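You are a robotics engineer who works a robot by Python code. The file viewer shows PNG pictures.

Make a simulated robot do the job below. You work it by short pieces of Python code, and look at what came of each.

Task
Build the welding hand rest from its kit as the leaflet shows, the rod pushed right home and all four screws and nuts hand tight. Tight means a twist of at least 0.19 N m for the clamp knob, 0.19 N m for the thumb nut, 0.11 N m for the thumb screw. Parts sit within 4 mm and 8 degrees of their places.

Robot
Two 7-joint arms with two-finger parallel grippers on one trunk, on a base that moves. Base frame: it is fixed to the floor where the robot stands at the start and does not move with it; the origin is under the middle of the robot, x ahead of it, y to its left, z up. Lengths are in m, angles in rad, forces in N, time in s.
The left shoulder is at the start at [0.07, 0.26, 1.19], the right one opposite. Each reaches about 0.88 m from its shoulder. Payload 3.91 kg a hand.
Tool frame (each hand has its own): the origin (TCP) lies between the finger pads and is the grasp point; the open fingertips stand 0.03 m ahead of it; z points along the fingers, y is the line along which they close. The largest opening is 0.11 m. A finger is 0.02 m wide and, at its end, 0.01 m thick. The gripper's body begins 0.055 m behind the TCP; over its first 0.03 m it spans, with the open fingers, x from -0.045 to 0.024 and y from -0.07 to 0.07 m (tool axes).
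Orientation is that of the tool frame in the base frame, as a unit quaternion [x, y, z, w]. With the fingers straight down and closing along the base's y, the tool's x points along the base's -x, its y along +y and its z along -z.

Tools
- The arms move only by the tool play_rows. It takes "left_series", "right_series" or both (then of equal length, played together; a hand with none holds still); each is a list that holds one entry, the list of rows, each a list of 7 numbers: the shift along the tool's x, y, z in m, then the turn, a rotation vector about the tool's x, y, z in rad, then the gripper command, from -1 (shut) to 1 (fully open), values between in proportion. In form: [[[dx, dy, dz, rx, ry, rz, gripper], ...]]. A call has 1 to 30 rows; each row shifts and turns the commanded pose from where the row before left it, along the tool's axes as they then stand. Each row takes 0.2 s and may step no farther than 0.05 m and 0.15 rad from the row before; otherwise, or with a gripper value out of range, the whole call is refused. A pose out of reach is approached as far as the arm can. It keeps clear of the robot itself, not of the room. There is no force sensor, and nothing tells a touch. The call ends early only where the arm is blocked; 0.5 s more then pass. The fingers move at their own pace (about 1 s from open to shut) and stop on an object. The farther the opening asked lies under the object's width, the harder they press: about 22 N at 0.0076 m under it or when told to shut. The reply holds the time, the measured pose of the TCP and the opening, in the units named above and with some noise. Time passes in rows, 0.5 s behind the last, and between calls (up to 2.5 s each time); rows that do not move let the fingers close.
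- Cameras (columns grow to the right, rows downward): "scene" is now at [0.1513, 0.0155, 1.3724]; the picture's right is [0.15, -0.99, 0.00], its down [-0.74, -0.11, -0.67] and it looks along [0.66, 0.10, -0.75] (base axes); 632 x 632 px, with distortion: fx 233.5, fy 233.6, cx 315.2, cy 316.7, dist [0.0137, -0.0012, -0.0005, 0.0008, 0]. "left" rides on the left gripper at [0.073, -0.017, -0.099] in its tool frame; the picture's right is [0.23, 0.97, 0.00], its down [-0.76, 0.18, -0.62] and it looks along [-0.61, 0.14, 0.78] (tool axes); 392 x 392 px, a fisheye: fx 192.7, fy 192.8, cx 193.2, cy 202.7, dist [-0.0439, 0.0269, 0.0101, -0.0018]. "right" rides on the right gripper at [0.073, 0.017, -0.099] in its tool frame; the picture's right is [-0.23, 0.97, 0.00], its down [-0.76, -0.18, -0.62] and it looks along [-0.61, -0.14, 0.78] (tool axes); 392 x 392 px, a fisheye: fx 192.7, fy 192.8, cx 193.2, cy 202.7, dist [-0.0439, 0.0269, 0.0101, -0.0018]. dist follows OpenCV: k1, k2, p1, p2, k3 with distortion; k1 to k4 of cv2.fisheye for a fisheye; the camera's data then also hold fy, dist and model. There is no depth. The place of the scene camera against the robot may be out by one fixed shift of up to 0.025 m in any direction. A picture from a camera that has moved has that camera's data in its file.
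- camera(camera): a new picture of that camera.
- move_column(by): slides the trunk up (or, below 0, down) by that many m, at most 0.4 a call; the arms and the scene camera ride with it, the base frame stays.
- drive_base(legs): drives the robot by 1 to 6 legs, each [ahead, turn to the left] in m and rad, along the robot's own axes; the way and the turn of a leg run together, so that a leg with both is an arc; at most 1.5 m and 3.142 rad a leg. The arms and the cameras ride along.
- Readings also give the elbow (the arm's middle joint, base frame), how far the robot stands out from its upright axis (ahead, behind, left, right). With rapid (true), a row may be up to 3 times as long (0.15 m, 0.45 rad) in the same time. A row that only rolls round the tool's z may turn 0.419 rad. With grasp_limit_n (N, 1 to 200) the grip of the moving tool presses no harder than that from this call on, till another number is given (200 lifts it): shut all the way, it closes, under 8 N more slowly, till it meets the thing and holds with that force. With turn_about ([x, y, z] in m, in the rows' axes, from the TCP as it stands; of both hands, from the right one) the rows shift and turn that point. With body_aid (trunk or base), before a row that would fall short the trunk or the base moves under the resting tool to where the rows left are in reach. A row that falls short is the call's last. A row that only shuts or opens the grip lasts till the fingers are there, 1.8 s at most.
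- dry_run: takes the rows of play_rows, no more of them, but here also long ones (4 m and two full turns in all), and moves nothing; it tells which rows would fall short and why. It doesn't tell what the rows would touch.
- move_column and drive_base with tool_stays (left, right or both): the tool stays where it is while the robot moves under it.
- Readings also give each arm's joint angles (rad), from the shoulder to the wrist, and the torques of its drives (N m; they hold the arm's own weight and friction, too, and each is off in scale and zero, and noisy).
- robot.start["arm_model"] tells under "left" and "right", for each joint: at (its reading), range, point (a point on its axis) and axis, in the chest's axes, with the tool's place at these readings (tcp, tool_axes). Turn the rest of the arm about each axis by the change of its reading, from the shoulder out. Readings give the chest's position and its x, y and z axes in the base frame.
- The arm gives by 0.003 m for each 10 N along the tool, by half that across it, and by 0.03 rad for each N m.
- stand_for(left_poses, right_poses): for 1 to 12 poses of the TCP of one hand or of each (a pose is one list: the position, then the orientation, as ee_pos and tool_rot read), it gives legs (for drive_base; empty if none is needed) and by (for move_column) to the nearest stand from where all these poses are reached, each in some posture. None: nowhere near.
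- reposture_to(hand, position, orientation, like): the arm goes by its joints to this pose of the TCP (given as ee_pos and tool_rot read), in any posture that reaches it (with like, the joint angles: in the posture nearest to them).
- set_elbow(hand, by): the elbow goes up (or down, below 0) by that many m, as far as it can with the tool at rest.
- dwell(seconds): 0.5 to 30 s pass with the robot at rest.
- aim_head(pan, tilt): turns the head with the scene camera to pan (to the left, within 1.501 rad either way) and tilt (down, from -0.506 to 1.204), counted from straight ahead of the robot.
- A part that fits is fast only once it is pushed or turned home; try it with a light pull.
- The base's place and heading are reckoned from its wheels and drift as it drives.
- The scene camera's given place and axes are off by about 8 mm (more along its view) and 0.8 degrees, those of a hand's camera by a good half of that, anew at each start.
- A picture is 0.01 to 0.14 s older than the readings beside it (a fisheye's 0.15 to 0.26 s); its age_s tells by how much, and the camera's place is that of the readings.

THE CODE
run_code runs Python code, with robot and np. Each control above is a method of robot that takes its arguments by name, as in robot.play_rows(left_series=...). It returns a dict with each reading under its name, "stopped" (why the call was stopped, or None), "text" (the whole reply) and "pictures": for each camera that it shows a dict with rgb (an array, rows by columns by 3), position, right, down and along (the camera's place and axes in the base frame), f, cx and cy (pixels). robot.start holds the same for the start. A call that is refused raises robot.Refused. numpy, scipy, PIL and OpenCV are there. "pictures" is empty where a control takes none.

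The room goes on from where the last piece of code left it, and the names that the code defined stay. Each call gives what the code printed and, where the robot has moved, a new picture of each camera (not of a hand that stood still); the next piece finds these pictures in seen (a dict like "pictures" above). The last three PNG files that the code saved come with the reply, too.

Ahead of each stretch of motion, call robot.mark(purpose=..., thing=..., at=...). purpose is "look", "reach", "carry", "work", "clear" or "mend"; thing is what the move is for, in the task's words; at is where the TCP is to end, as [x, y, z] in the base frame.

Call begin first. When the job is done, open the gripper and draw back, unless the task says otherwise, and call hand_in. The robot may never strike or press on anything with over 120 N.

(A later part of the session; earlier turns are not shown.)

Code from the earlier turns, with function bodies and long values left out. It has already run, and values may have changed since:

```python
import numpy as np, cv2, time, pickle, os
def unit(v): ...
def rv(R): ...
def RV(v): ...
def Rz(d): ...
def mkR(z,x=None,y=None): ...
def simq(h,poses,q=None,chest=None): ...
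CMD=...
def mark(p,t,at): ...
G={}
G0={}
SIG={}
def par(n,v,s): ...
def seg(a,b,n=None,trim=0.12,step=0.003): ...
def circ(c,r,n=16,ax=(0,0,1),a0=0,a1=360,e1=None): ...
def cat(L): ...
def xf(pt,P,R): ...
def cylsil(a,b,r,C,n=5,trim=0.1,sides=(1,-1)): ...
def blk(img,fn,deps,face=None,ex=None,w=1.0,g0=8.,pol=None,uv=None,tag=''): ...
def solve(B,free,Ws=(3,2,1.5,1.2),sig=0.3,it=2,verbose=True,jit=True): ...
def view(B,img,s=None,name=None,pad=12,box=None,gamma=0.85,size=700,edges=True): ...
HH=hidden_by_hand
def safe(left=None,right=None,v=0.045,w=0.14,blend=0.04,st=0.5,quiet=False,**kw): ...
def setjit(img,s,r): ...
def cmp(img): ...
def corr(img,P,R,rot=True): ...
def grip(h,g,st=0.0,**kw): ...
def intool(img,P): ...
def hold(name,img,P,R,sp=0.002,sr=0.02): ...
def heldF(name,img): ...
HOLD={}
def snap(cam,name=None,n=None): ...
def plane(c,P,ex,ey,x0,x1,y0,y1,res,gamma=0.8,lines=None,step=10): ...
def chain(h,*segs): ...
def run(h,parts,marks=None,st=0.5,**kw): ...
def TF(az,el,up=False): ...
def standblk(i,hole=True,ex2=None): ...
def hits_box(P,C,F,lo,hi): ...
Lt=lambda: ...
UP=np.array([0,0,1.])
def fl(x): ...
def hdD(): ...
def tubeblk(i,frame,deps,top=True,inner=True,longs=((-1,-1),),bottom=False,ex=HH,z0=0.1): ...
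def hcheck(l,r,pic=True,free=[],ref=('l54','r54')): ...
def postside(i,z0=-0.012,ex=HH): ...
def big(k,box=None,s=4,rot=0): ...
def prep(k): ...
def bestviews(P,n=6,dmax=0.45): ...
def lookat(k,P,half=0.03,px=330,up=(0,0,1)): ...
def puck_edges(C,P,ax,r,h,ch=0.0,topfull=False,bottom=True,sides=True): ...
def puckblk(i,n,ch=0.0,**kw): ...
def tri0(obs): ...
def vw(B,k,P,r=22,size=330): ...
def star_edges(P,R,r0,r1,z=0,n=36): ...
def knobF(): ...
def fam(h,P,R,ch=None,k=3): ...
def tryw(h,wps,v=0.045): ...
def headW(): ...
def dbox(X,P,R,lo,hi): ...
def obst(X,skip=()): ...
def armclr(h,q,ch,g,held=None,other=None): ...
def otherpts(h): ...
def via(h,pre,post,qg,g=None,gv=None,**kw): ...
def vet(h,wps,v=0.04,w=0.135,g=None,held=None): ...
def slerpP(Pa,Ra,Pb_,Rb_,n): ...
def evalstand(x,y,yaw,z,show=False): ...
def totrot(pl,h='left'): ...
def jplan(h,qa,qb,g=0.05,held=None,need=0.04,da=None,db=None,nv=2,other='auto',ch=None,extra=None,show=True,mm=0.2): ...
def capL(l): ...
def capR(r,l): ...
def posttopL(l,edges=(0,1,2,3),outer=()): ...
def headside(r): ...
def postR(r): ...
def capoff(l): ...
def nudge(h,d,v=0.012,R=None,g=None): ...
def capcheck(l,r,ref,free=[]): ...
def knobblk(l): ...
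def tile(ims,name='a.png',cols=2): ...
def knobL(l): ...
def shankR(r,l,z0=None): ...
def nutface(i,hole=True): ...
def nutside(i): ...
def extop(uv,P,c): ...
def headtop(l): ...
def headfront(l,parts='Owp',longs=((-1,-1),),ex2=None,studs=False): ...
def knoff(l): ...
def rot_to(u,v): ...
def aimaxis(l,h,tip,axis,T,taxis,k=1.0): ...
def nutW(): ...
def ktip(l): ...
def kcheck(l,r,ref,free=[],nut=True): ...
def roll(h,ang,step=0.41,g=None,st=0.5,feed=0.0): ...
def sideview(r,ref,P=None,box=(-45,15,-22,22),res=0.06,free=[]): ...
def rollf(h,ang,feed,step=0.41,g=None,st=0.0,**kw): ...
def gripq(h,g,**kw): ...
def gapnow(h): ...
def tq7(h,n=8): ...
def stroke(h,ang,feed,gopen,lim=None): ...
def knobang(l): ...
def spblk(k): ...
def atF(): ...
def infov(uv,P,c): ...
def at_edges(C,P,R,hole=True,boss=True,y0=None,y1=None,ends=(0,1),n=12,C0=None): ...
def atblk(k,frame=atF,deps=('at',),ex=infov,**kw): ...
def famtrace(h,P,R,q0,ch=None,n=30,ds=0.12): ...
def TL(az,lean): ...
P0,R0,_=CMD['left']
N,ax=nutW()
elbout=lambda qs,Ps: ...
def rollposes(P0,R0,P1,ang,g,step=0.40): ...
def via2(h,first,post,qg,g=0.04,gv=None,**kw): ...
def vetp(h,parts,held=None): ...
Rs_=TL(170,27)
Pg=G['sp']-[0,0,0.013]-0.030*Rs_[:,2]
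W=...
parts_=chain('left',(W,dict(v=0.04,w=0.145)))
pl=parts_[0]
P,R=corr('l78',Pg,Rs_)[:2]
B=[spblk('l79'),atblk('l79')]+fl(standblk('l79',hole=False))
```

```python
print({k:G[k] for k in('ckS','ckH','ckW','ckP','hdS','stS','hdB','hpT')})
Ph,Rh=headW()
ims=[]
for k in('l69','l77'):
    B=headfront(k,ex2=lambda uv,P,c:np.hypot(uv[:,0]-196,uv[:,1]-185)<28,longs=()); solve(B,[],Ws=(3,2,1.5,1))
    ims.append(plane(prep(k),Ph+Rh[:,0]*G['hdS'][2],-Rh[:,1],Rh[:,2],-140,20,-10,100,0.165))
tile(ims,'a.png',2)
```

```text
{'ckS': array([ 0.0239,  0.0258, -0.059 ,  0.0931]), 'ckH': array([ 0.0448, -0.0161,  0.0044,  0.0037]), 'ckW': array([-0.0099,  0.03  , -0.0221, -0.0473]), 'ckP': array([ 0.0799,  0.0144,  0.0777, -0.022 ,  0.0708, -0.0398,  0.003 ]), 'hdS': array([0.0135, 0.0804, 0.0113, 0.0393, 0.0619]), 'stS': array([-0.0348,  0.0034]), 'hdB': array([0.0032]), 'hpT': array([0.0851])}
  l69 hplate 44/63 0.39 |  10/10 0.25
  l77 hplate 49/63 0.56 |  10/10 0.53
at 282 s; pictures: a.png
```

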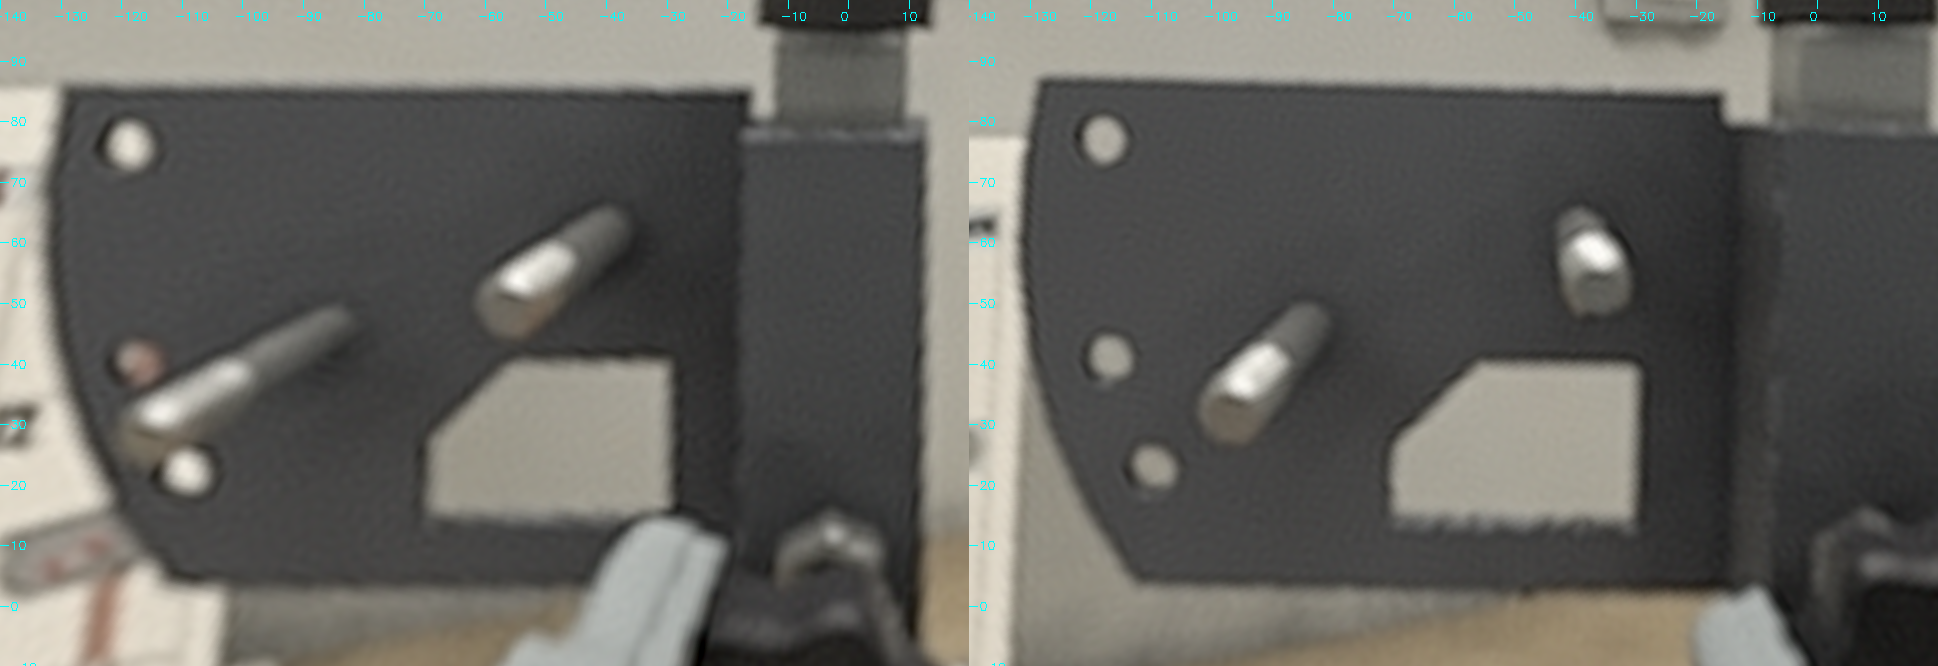

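```python
par('pO',np.array([-0.0239,0.0234,-0.059,0.0931]),np.full(4,0.001))
par('pW',np.array([-0.0099,0.0303,-0.021,-0.0475,0.0165,-0.0345]),np.full(6,0.001))
par('pH',np.array([0.0799,0.0144,0.0777,-0.022,0.0708,-0.0398,0.004]),np.full(7,0.001))
par('st0',np.array([0.0,0.0,-0.035,0.004]),np.array([0.0005,0.0005,0.002,0.0005]))
par('st1',np.array([0.0448,-0.0161,-0.035,0.0032]),np.array([0.001,0.001,0.002,0.0005]))
def plate2d(parts='otwh',extra=()):
    "points, outward normals (out of the metal) in (u,w) about the pivot"
    ur,wt,wb,R=G['pO']; u0,u1,w0,w1,uc,wc=G['pW']; P=[];Nn=[]
    def line(a,b,n,nrm,tr=0.1):
        a=np.array(a);b=np.array(b); t=np.linspace(tr,1-tr,n); P.append(a+np.outer(t,b-a)); Nn.append(np.tile(unit(np.array(nrm,float)),(n,1)))
    def arc(c,r,t,s): d=np.c_[np.cos(t),np.sin(t)]; P.append(np.array(c)+r*d); Nn.append(s*d)
    if 't' in parts: line((ur,wt),(0.089,wt),12,(0,1),0.04)
    if 'o' in parts: line((ur,wb),(0.071,wb),10,(0,-1),0.04); arc((0,0),R,np.radians(np.linspace(-37,12.5,12)),1)
    if 'r' in parts: line((ur,wb),(ur,wt),10,(-1,0),0.05)
    if 'w' in parts:
        line((u0,w0),(u0,w1),4,(1,0),0.2); line((u0,w0),(uc,w0),4,(0,-1),0.2); line((u0,w1),(u1,w1),5,(0,1),0.15); line((u1,w1),(u1,wc),2,(-1,0),0.3); line((uc,w0),(u1,wc),3,(-1,-1),0.25)
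    if 'h' in parts:
        for k in range(3): arc(G['pH'][2*k:2*k+2],G['pH'][6],np.linspace(0,2*np.pi,8,endpoint=False),-1)
    for c,r in extra: arc(c,r,np.linspace(0,2*np.pi,10,endpoint=False),-1)
    return np.vstack(P),np.vstack(Nn)
def platesil(frame,Xf,Xb,C0,parts='otwh',extra=lambda:()):
    "frame() at the pivot; returns fn(c); C0 camera in that frame (fixed)"
    p,n=plate2d(parts,extra()); wall=((C0[1:]-p)*n).sum(1)>0
    far=wall if C0[0]<Xf() else ~wall
    def fn(c):
        p,n=plate2d(parts,extra()); X=np.where(far,Xb(),Xf())
        return xf((np.c_[X,p],np.c_[0*X,-n[:,1],n[:,0]]),*frame())
    return fn
def pivW():
    Ph,Rh=headW(); return Ph+Rh@np.array([0,G['hdS'][3],G['hdS'][4]]),Rh
XF=lambda:G['hdS'][2]; XB=lambda:G['hdS'][0]+G['hdB'][0]
def studline(k):
    s=G['st%d'%k]; return np.array([XF(),s[0],s[1]]),np.array([s[2],s[0],s[1]]),s[3]
def hit_cyl(P,C,a,b,r):
    "does the sight line from C to P pass through the cylinder a-b"
    t=np.linspace(0,1,14)[:,None]; A=a+t*(b-a); d=P-C; L=np.linalg.norm(d,axis=1); d=d/L[:,None]
    s=(A-C)@d.T; dist=np.sqrt(np.maximum(((A-C)**2).sum(1)[:,None]-s**2,0)); return ((dist<r)&(s<L[None]-0.001)).any(0)
HID=[]
def hidden(uv,P,c,studs=True,tube=True):
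    o=infov(uv,P,c); Pp,Rp=pivW(); C=c['_C']
    if studs:
        for k in(0,1): a,b,r=studline(k); o|=hit_cyl(P,C,Pp+Rp@a,Pp+Rp@b,r+0.0018)
    if tube:
        lo,hi=hdD(); o|=hits_box(P,C,headW(),np.array(lo)-0.001,np.array([0.009,hi[1]+0.001,hi[2]+0.03]))
    for f in HID: o|=f(uv,P,c)
    return o
def plateblk(k,parts='otwh',ex=None):
    Pp,Rp=pivW(); C0=(prep(k)['_C']-Pp)@Rp
    e=hidden if ex is None else (lambda uv,P,c:hidden(uv,P,c)|ex(uv,P,c))
    return blk(k,platesil(pivW,XF,XB,C0,parts),['hw','hdS','hdB','pO','pW','pH'],ex=e,tag='pl')
def studblk(k,which=(0,1),ex=None,x0=-0.002):
    def fn(c):
        Pp,Rp=pivW(); E=[]
        for j in which:
            a,b,r=studline(j); a=np.r_[x0,a[1:]]; A=Pp+Rp@a; Bq=Pp+Rp@b; d=c['_C']-Bq; e1=unit(d-Rp[:,0]*(d@Rp[:,0]))
            E+=[cylsil(A,Bq,r,c['_C'],5,0.08),circ(Bq,r,7,-Rp[:,0],115,245,e1)]
        return cat(E)
    e=infov if ex is None else (lambda uv,P,c:infov(uv,P,c)|ex(uv,P,c))
    return blk(k,fn,['hw','hdS','st0','st1'],ex=e,tag='stud')
exk=lambda uv,P,c:np.hypot(uv[:,0]-196,uv[:,1]-185)<26
ks=('l53','l57','l61','l63','l68','l70','l72','l75')
B=[]
for k in ks:
    B+=[plateblk(k,ex=exk),studblk(k),tubeblk(k,headW,['hw'],top=False,inner=False,longs=((-1,-1),),z0=0.45)] if k!='l53' else []
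    if k!='l53': setjit(k,0.002,0.012)
solve(B,[],Ws=(4,3,2,1.5),verbose=False)
solve(B,['pO','pW','pH','st0','st1'],Ws=(1.5,1.2,1))
tile([view(B,k,size=660) for k in('l57','l61','l63','l68','l70','l72')],'a.png',3)
```

```text
pO         [-23.9   23.92 -58.34  92.08] +- [1.   0.18 0.22 0.35]
pW         [-10.65  31.05 -20.77 -48.6   16.24 -35.27] +- [0.14 0.25 0.19 0.21 0.37 0.38]
pH         [ 79.3   14.38  77.36 -21.86  69.8  -40.07   4.1 ] +- [0.33 0.2  0.33 0.21 0.32 0.22 0.04]
st0        [ -0.04   0.66 -33.87   4.17] +- [0.15 0.21 0.18 0.04]
st1        [ 44.86 -15.33 -34.43   3.5 ] +- [0.25 0.23 0.18 0.04]
at 282 s; pictures: a.png
```

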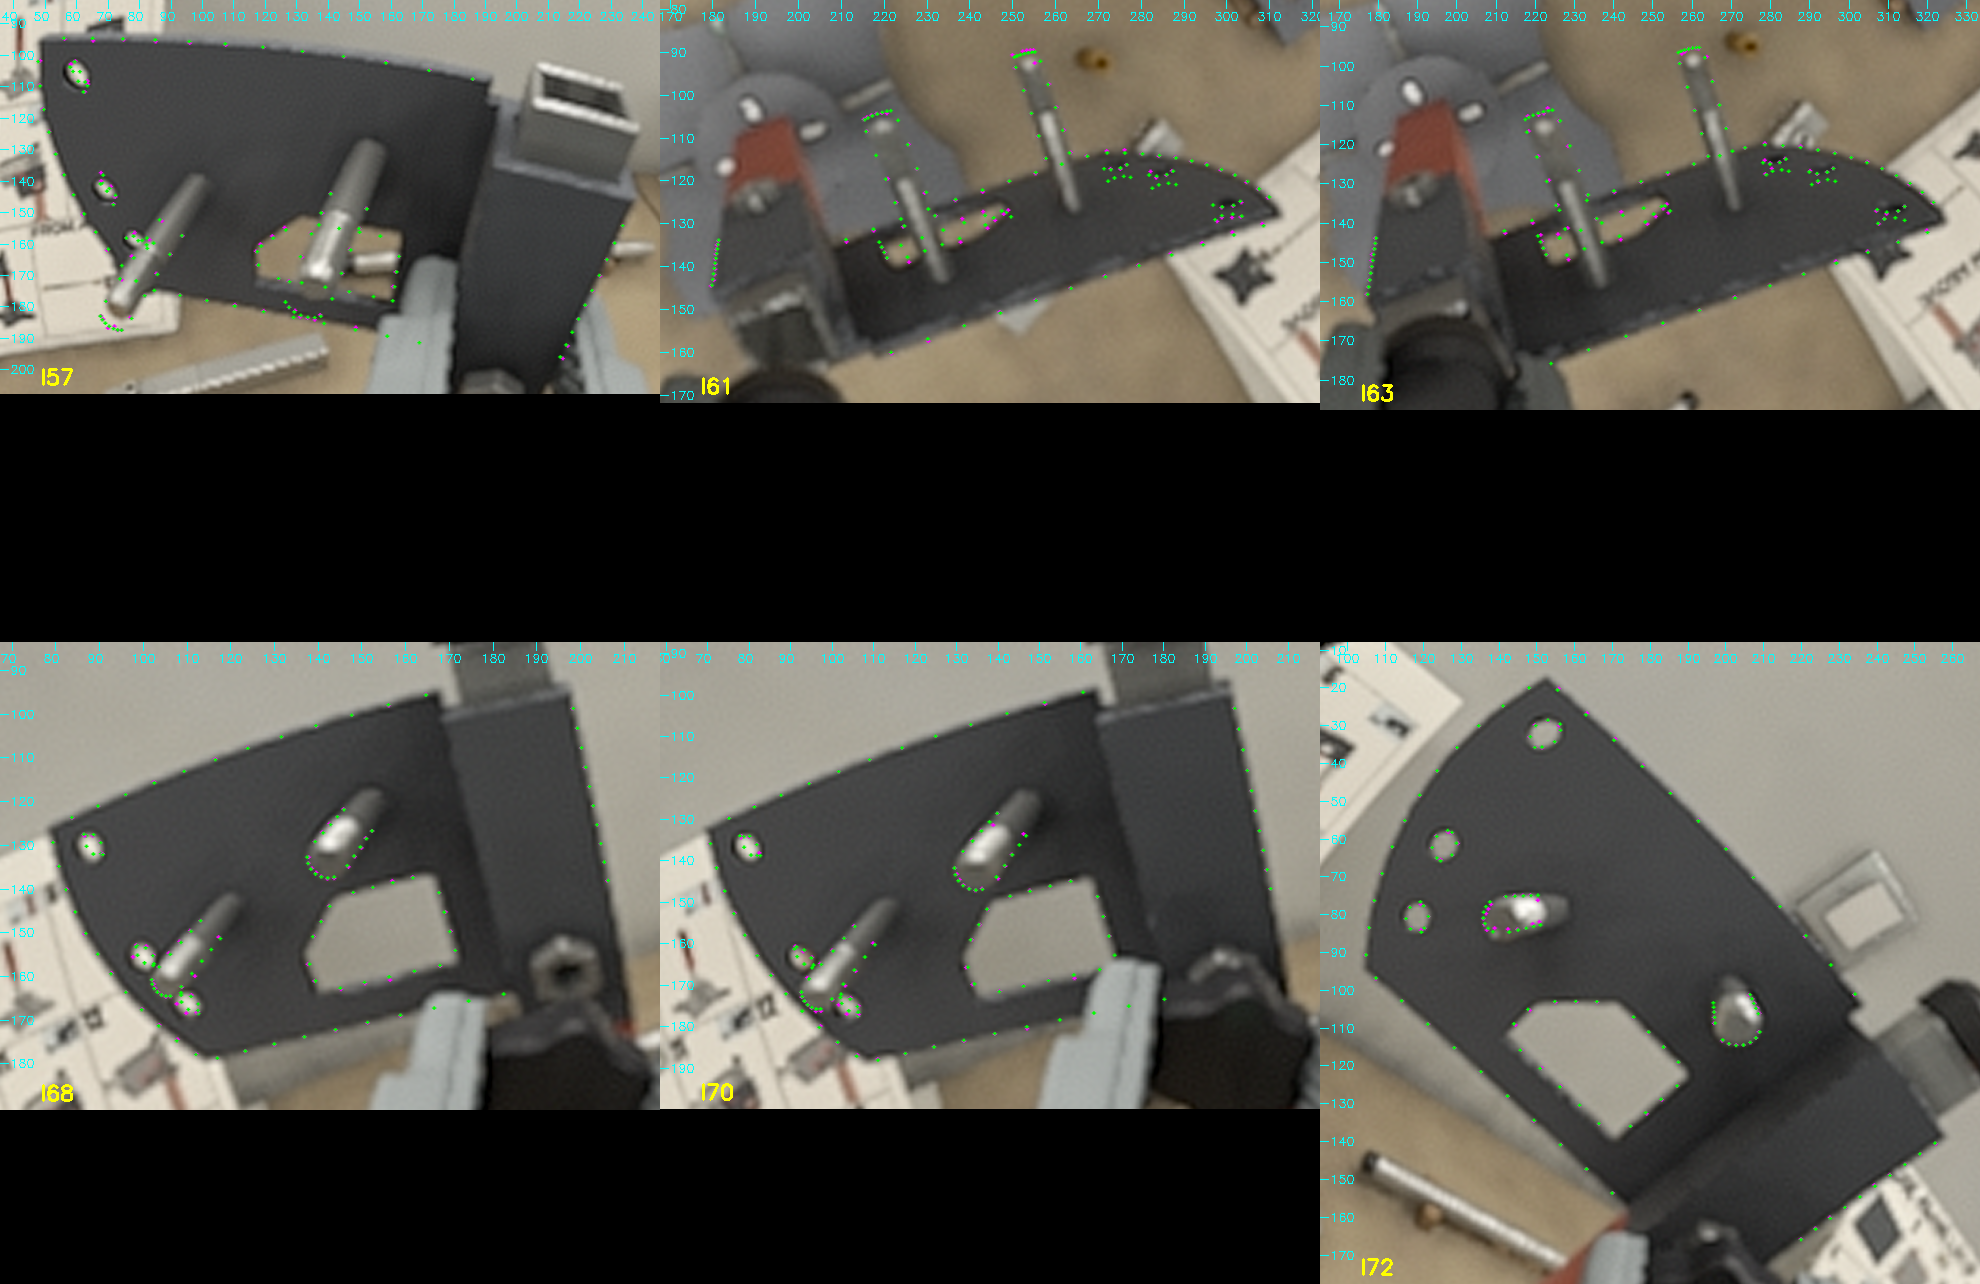

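```python
for k in(0,1): G['st%d'%k][2]=-0.0315; G0['st%d'%k][2]=-0.0315
def studblk(k,which=(0,1),ex=None,x0=-0.002,tip=True):
    def fn(c):
        Pp,Rp=pivW(); E=[]
        for j in which:
            a,b,r=studline(j); a=np.r_[x0,a[1:]]; A=Pp+Rp@a; Bq=Pp+Rp@b; d=c['_C']-Bq; e1=unit(d-Rp[:,0]*(d@Rp[:,0]))
            E+=[cylsil(A,Bq,r,c['_C'],6,0.08)]+([circ(Bq,r-0.0004,7,-Rp[:,0],125,235,e1)] if tip else [])
        return cat(E)
    e=infov if ex is None else (lambda uv,P,c:infov(uv,P,c)|ex(uv,P,c))
    return blk(k,fn,['hw','hdS','st0','st1'],ex=e,tag='stud')
ks=('l57','l61','l63','l68','l70','l72','l75','l77')
B=[]
for k in ks:
    B+=[plateblk(k,'otw' if k in('l61','l63') else 'otwh',ex=exk),studblk(k),tubeblk(k,headW,['hw'],top=False,inner=False,longs=((-1,-1),),z0=0.45)]
setjit('l77',0.002,0.015)
solve(B,['pO','pW','pH','st0','st1'],Ws=(2,1.5,1.2,1))
Pp,Rp=pivW()
tile([vw(B,k,Pp+Rp@(studline(j)[1]+[0.012,0,0]),r=17,size=330) for j in(0,1) for k in('l57','l61','l68','l70','l72','l77')],'a.png',6)
```

```text
pO         [-23.9   23.9  -58.28  92.01] +- [1.   0.17 0.21 0.35]
pW         [-10.66  30.99 -20.61 -48.47  16.26 -35.25] +- [0.14 0.24 0.18 0.2  0.33 0.34]
pH         [ 79.45  14.07  77.35 -21.95  69.7  -40.06   4.12] +- [0.32 0.19 0.32 0.19 0.31 0.21 0.04]
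st0        [  0.07   0.47 -31.84   4.31] +- [0.15 0.2  0.14 0.03]
st1        [ 45.48 -15.63 -32.35   3.64] +- [0.24 0.21 0.15 0.04]
at 282 s; pictures: a.png
```

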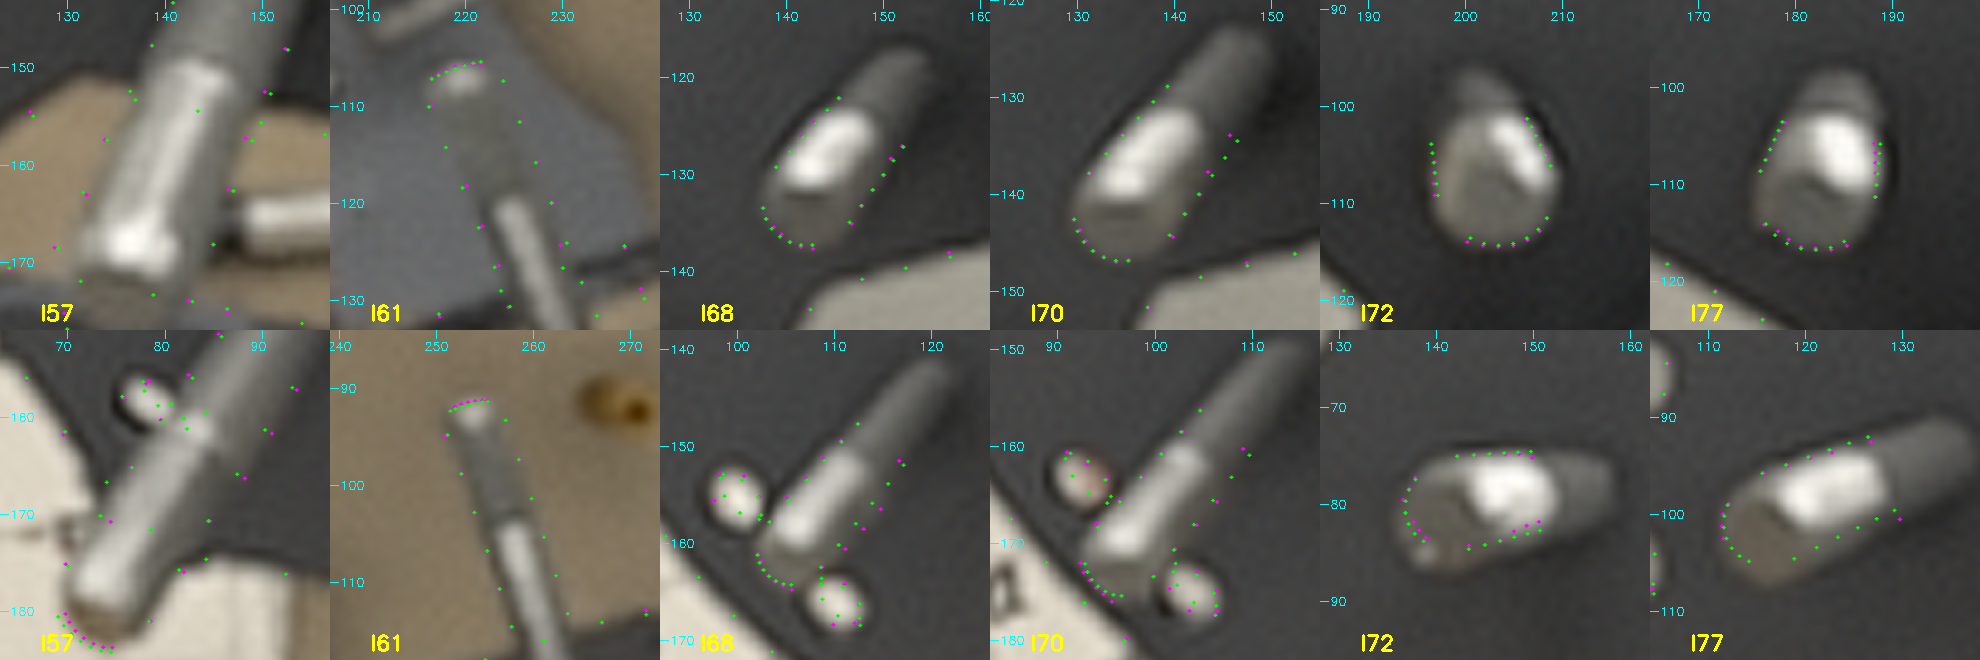

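```python
def axview(k,P,ax,x0,x1,h,res,gamma=0.7):
    c=prep(k); ey=unit(np.cross(ax,unit(P-c['_C']))); ey=ey*np.sign(ey[2]+1e-9); im=plane(c,P,ax,ey,x0,x1,-h,h,res,step=5,gamma=gamma); cv2.putText(im,k,(30,im.shape[0]-8),0,0.6,(255,255,0),2); return im
ims=[]
for k in('l57','l62','l64','l68','l70'):
    if k in('l62','l64'):
        setjit(k,0.002,0.012); Bk=[plateblk(k,'otw',ex=exk),studblk(k)]; solve(Bk,[],Ws=(3,2,1.2),verbose=False)
    for j in(0,1): ims.append(axview(k,Pp+Rp@np.r_[0,studline(j)[1][1:]],Rp[:,0],-45,15,10,0.062))
tile(ims,'a.png',2)
```

```text
at 282 s; pictures: a.png
```

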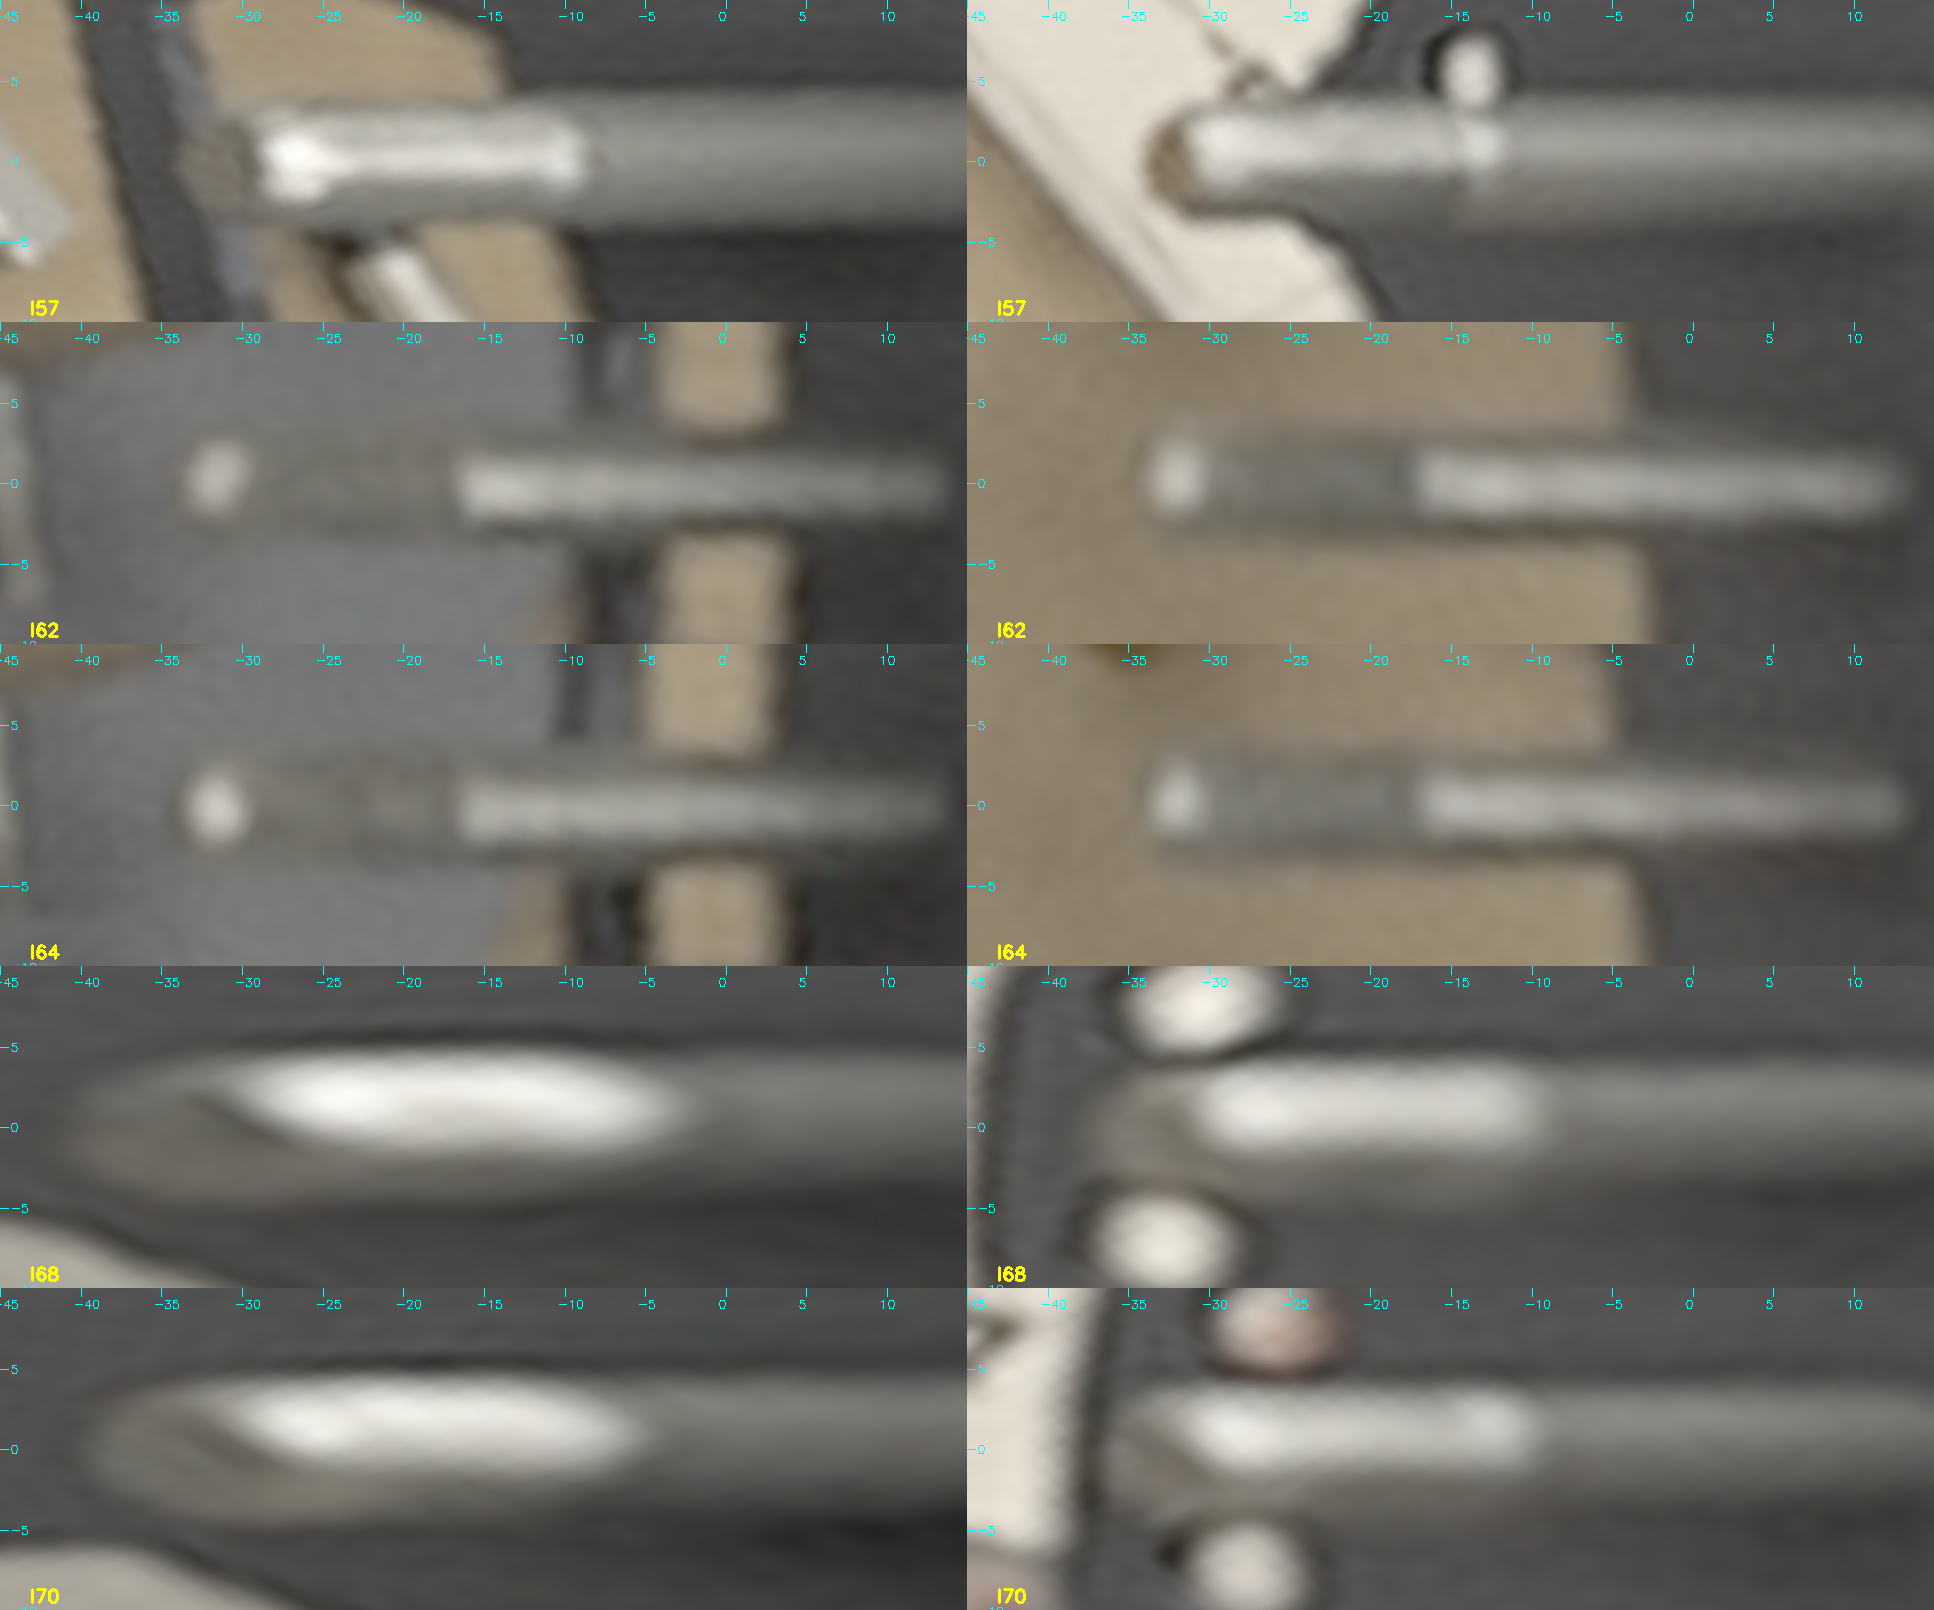

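```python
for k in(0,1):
    n='st%d'%k; G[n][3]=G0[n][3]=0.00395; SIG[n][3]=0.00005; G[n][2]=G0[n][2]=-0.032
solve(B,['pO','pW','pH','st0','st1'],Ws=(2,1.5,1.2,1))
def tipW(j):
    Pp,Rp=pivW(); return Pp+Rp@studline(j)[1],Rp[:,0]
hold('hsp','l79',G['sp'].copy(),np.eye(3))
T,ax=tipW(1)
# tool turned so that the spacer's free end points along the stud, camera under
def toolforaxis(name,tipl,axl,T,ax,xdir):
    "tool pose that puts the held part's point tipl at T and its axis axl along ax; the tool's x as near xdir as can be"
    p=G[name][:3]; Rl=RV(G[name][3:])@HOLD[name]; t=p+Rl@tipl; u=Rl@axl
    A=mkR(u,x=np.array([1.,0,0])-u*u[0]); xd=np.array(xdir,float); Bq=mkR(ax,x=xd-ax*(xd@ax)); R=Bq@A.T
    return T-R@t,R
Pt,Rt=toolforaxis('hsp',np.array([0,0,-G['spS'][1]]),-UP,T-0.012*ax,ax,-UP); print(Pt,Rt)
famtrace('left',Pt,Rt,[-0.2,0.2,-0.7,2.0,1.0,0.4,-0.4])
```

```text
pO         [-23.91  23.93 -58.18  91.69] +- [1.   0.17 0.21 0.34]
pW         [-10.81  30.7  -20.5  -48.4   16.14 -35.1 ] +- [0.13 0.23 0.18 0.2  0.31 0.32]
pH         [ 79.09  13.96  77.06 -21.87  69.43 -39.95   4.08] +- [0.31 0.19 0.32 0.19 0.3  0.2  0.04]
st0        [  0.06   0.6  -31.73   4.15] +- [0.14 0.2  0.14 0.03]
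st1        [ 45.07 -16.   -32.18   4.02] +- [0.23 0.21 0.15 0.03]
[0.4821 0.0613 1.059 ] [[ 0.4518  0.1117  0.8851]
 [-0.0545  0.9937 -0.0976]
 [-0.8905 -0.0042  0.455 ]]
   [-0.36 -0.4   0.34  1.77 -0.29  0.71 -0.33] m -0.00 elbow [0.03 0.12 1.08]
   [-0.39 -0.29  0.15  1.78 -0.02  0.72 -0.23] m 0.11 elbow [0.03 0.16 1.07]
   [-0.4  -0.17 -0.03  1.77  0.24  0.71 -0.13] m 0.23 elbow [0.04 0.2  1.07]
   [-0.38 -0.06 -0.21  1.76  0.51  0.69 -0.03] m 0.35 elbow [0.06 0.23 1.06]
   [-0.33  0.06 -0.39  1.74  0.77  0.64  0.07] m 0.46 elbow [0.09 0.26 1.05]
   [-0.27  0.16 -0.59  1.71  1.03  0.58  0.16] m 0.44 elbow [0.13 0.28 1.05]
   [-0.18  0.25 -0.79  1.67  1.27  0.5   0.24] m 0.20 elbow [0.17 0.29 1.05]
at 282 s; pictures: none, as the robot has not moved
```

```python
P0,R0,_=CMD['left']
Ws_=[(P0+[-0.005,0,0.025],R0,0.0),(np.array([0.50,0.135,0.955]),TF(-9,-35),0.0),(np.array([0.455,0.09,1.03]),TF(-7,5),0.0),(Pt-0.022*ax,Rt,0.0),(Pt,Rt,0.0)]
heldsp=np.array([[0.006,0,0.043]])
sv=CMD['left']; CMD['left']=(sv[0],sv[1],0.0)
parts_=chain('left',(Ws_,dict(v=0.035,w=0.14))); ok=vetp('left',parts_,held=heldsp); CMD['left']=sv
```

```text
14 rows dry ok | end [-0.21  0.23 -0.72  1.69  1.19  0.53  0.22] min margin 0.27 clr [-0.03 -0.    0.02  0.04  0.05  0.05  0.05  0.05  0.05  0.05  0.04  0.03  0.02  0.01]
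at 282 s; pictures: scene
```

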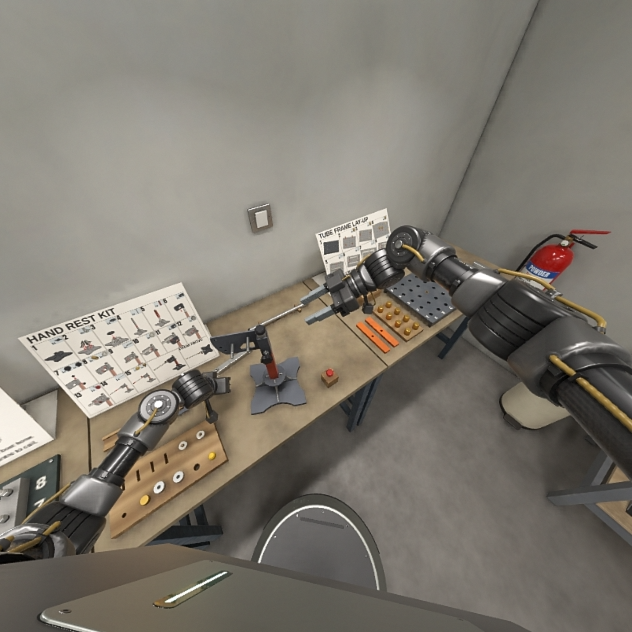

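```python
grip('left',0.0)
snap('left','l80')
mark('carry','brass spacer',Pt)
run('left',parts_)
snap('left','l81');snap('right','r81')
tile([big('l80',(150,130,250,230),6),big('l81',(90,60,310,240),4),big('r81',(190,90,270,150),8)],'a.png',3)
```

```text
left P [0.5837 0.1507 0.8607] err mm [ 1.2 -0.2  2. ] (read [2.6 0.4 0.3] ) rot err deg [ 0.28 -0.01  0.22] gap 0.0123 
   q [-0.05  0.46 -0.12  1.66 -0.45 -1.07  0.98] tq [9.58 6.48 6.34 7.83 0.45 0.27 0.01]
left P [0.4835 0.0616 1.0611] err mm [1.4 0.3 2.1] (read [ 2.  -0.9  0.8] ) rot err deg [-0.04  0.19  0.08] gap 0.0122 
   q [-0.26  0.18 -0.61  1.71  1.05  0.56  0.16] tq [ 2.76  0.95  1.72  8.57  0.21  0.78 -0.02]
at 286 s; pictures: scene, left, a.png
```

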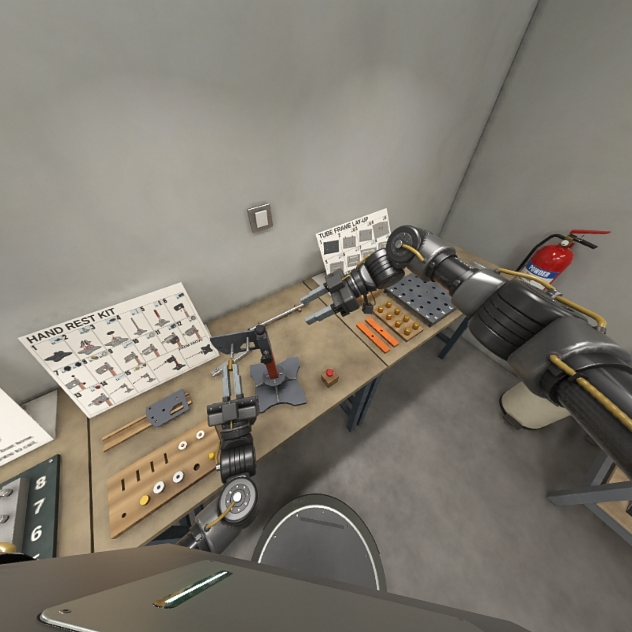

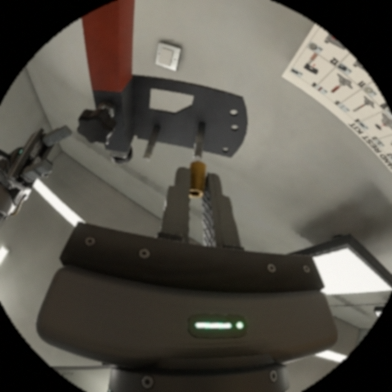

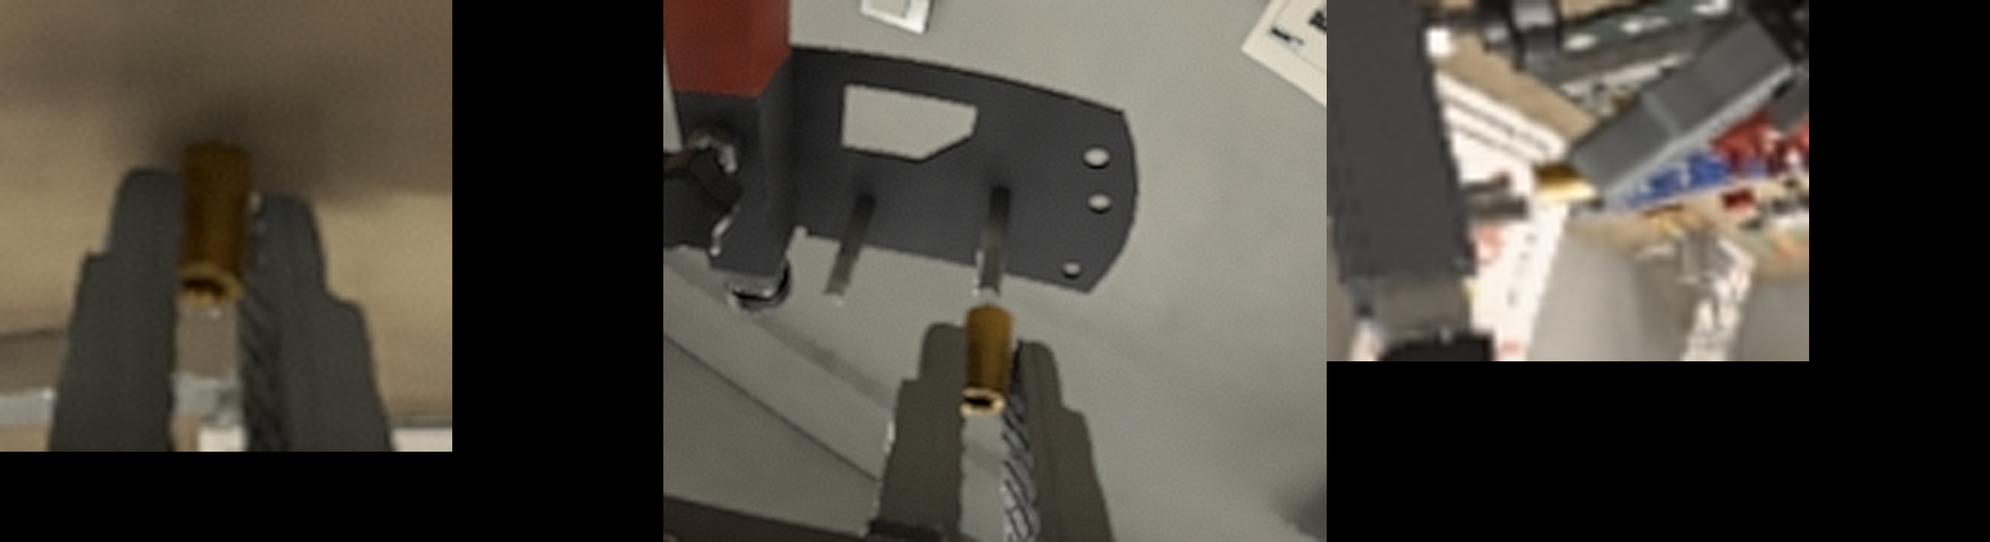

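```python
def hspL(l):
    def fn(c):
        P,R=heldF('hsp',l); z=R[:,2]; r,h,ri=G['spS']; d=c['_C']-P; e1=unit(d-z*(d@z))
        return cat([circ(P-z*h,r,7,z,-60,60,e1),cylsil(P-z*h,P-z*h*0.68,r,c['_C'],3,0.15),circ(P,r,5,z,130,230,e1),circ(P,r,5,z,-50,50,e1)])
    return blk(l,fn,['hsp','spS'],ex=HH)
def hspR(r,l):
    def fn(c):
        P,R=heldF('hsp',l); z=R[:,2]; rr,h,ri=G['spS']; b=P-z*h; e=unit(np.cross(z,c['_C']-b))
        return cat([cylsil(b,b+z*0.008,rr,c['_C'],4,0.15),seg(b-e*0.004,b+e*0.004,3,0.1)])
    return blk(r,fn,['hsp','spS','j_'+l],ex=HH)
def studsR(r):
    def fn(c):
        Pp,Rp=pivW(); a,b,rr=studline(0); a1,b1,r1=studline(1); T=Pp+Rp@b; e=unit(np.cross(Rp[:,0],c['_C']-T)); e*=np.sign(e[2]); T1=Pp+Rp@b1
        return cat([seg(T+e*rr,T+e*rr+Rp[:,0]*0.013,4,0.15),seg(T-e*0.002,T+e*0.003,2,0.1),seg(T1-e*r1,T1-e*r1+Rp[:,0]*0.012,4,0.15)])
    return blk(r,fn,['hw','st0','st1'],ex=HH)
def off(tip,axis,j):
    T,ax=tipW(j); Ph,Rh=headW(); d=(tip-T)@Rh*1000; print('at stud tip (a,b,z)',np.round(d,2),'tilt b,z',np.round(np.degrees(axis@Rh)[1:],2)); return d
def sptip(l):
    P,R=heldF('hsp',l); return P-R[:,2]*G['spS'][1],-R[:,2]
l,r='l81','r81'
G0['hw']=G['hw'].copy(); SIG['hw']=np.array([.001,.001,.0005,.012,.008,.012]); G0['hsp'][1]=0.0002; SIG['hsp']=np.array([0.0008,0.0005,0.0008,0.008,0.03,0.01])
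exf=lambda uv,P,c:(np.abs(uv[:,0]-197)<26)&(uv[:,1]>158)
B=[plateblk(l,ex=exf),studblk(l,ex=exf,x0=-0.014),hspL(l),hspR(r,l),studsR(r),headside(r)]+fl(standblk(r,hole=False))
G['j_r81']=G['j_r78'].copy()
solve(B,['hw','hsp'],Ws=(3,2,1.5,1)); d=off(*sptip(l),1); print(G['j_l81']*1e3,G['j_r81']*1e3)
T,ax=tipW(1)
tile([view(B,l,box=(120,65,260,205),size=950),view(B,r,box=(200,100,250,140),size=950)],'a.png',2)
```

```text
hw         [ 555.52  -33.23 1026.35  -27.4     9.62    5.22] +- [0.28 0.52 0.31 2.53 3.12 2.46]
hsp        [-3.85 -0.04 17.63  2.37  6.98 -1.9 ] +- [ 0.26  0.21  0.4   7.46 10.99  9.73]
  l81 pl 70/76 0.52 | stud 25/38 0.71 |  13/23 0.27
  r81  11/11 0.56 |  9/10 0.47 |  24/24 0.31 | plate 22/56 0.19 | collar 23/28 0.33
at stud tip (a,b,z) [-8.12  1.17  0.71] tilt b,z [-1.44  0.05]
[-0.9163 -0.404  -0.6416 -0.6671 -0.9205 -0.7834] [-0.8557 -1.366  -0.4711 -0.2358  1.6166  0.5815]
at 286 s; pictures: a.png
```

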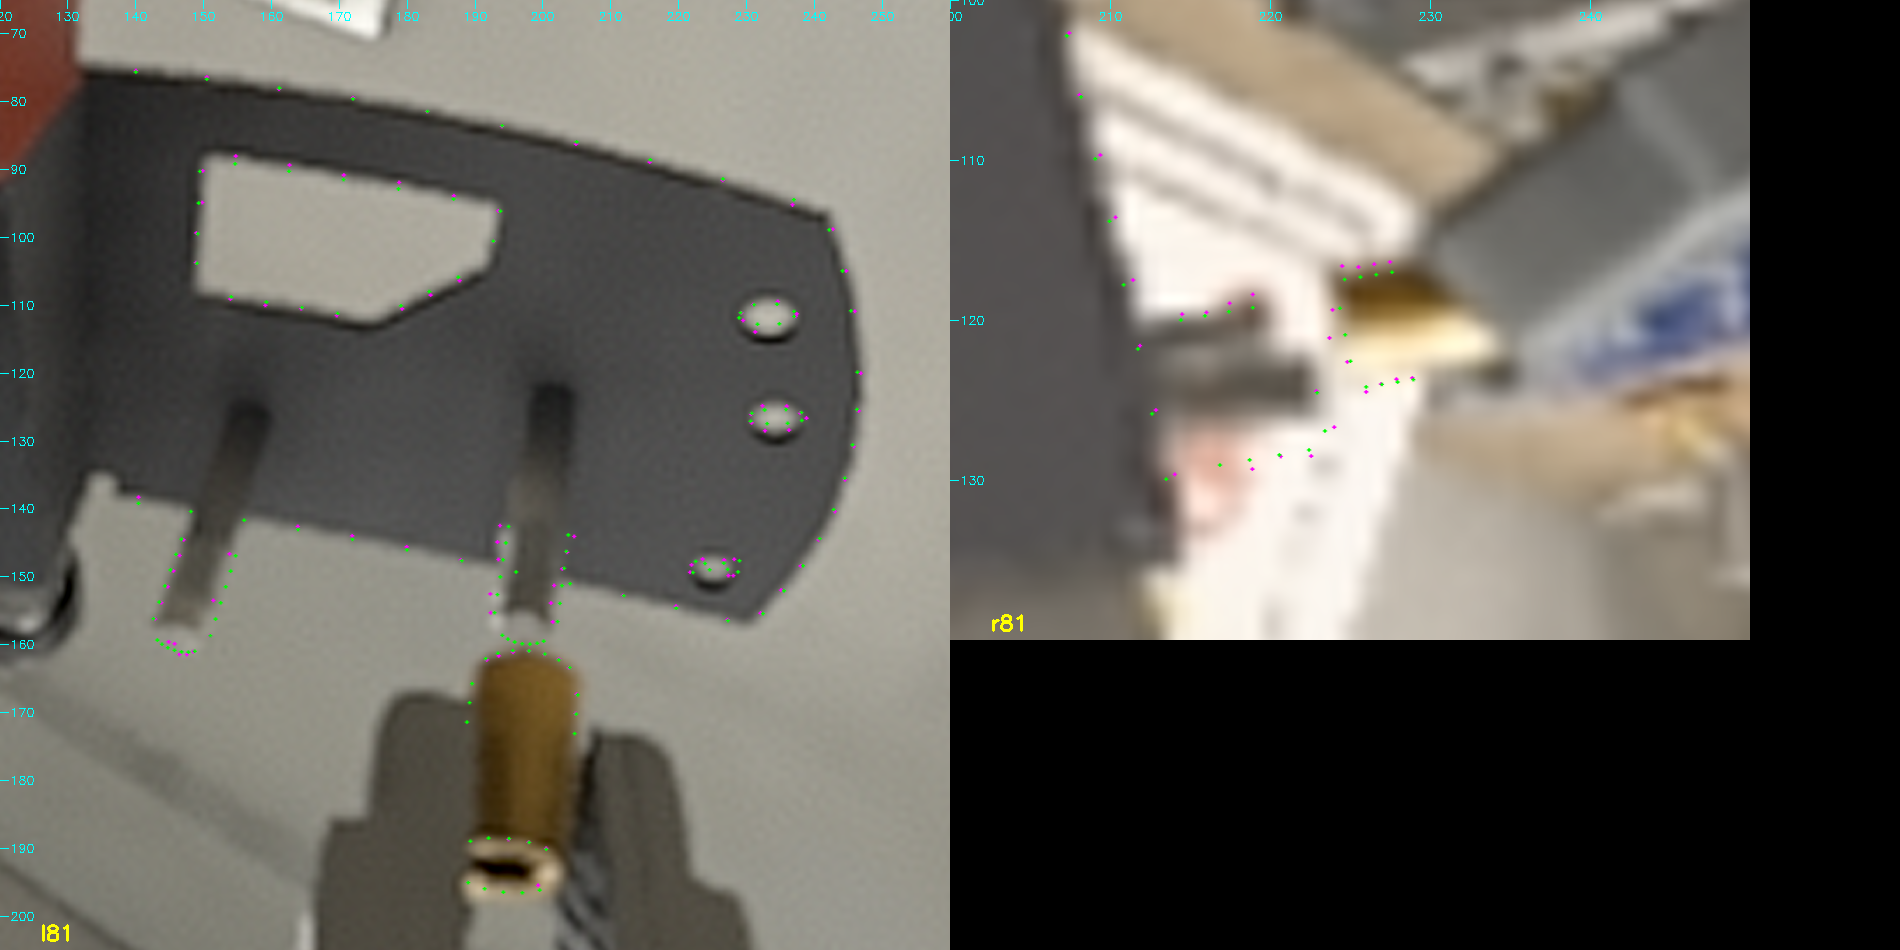

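```python
G['spS'][0]=0.0061
def studsR(r):
    def fn(c):
        Pp,Rp=pivW(); a,b,rr=studline(0); a1,b1,r1=studline(1); T=Pp+Rp@b; e=unit(np.cross(Rp[:,0],c['_C']-T)); e*=np.sign(e[2]); T1=Pp+Rp@b1
        return cat([seg(T-e*0.003,T,2,0.1),seg(T1-e*r1,T1-e*r1+Rp[:,0]*0.012,4,0.15)])
    return blk(r,fn,['hw','st0','st1'],ex=HH)
B=[plateblk(l,ex=exf),studblk(l,ex=exf,x0=-0.014,tip=False),hspL(l),hspR(r,l),studsR(r),headside(r)]+fl(standblk(r,hole=False))
solve(B,['hw','hsp'],Ws=(2,1.5,1)); d=off(*sptip(l),1); print(G['j_l81']*1e3,G['j_r81']*1e3)
T,ax=tipW(1)
tile([axview(l,T,ax,-40,40,12,0.045),axview(r,T,ax,-40,40,12,0.045)],'a.png',1)
```

```text
hw         [ 555.8   -32.87 1026.2   -21.63    1.89   -5.43] +- [0.28 0.52 0.31 2.51 3.11 2.44]
hsp        [-3.75  0.21 17.91  0.84 11.62 -0.67] +- [ 0.26  0.19  0.39  7.25 10.15  9.62]
  l81 pl 68/76 0.49 | stud 17/24 0.46 |  17/23 0.33
  r81  10/11 0.61 |  6/6 0.52 |  24/24 0.28 | plate 22/56 0.19 | collar 23/28 0.32
at stud tip (a,b,z) [-8.12  0.57  0.91] tilt b,z [-0.68 -0.66]
[-0.4784 -0.8288 -0.26   -0.5095 -0.5262 -0.2023] [-1.0723 -1.2642 -0.4697 -0.4045  1.2961  0.2232]
at 286 s; pictures: a.png
```

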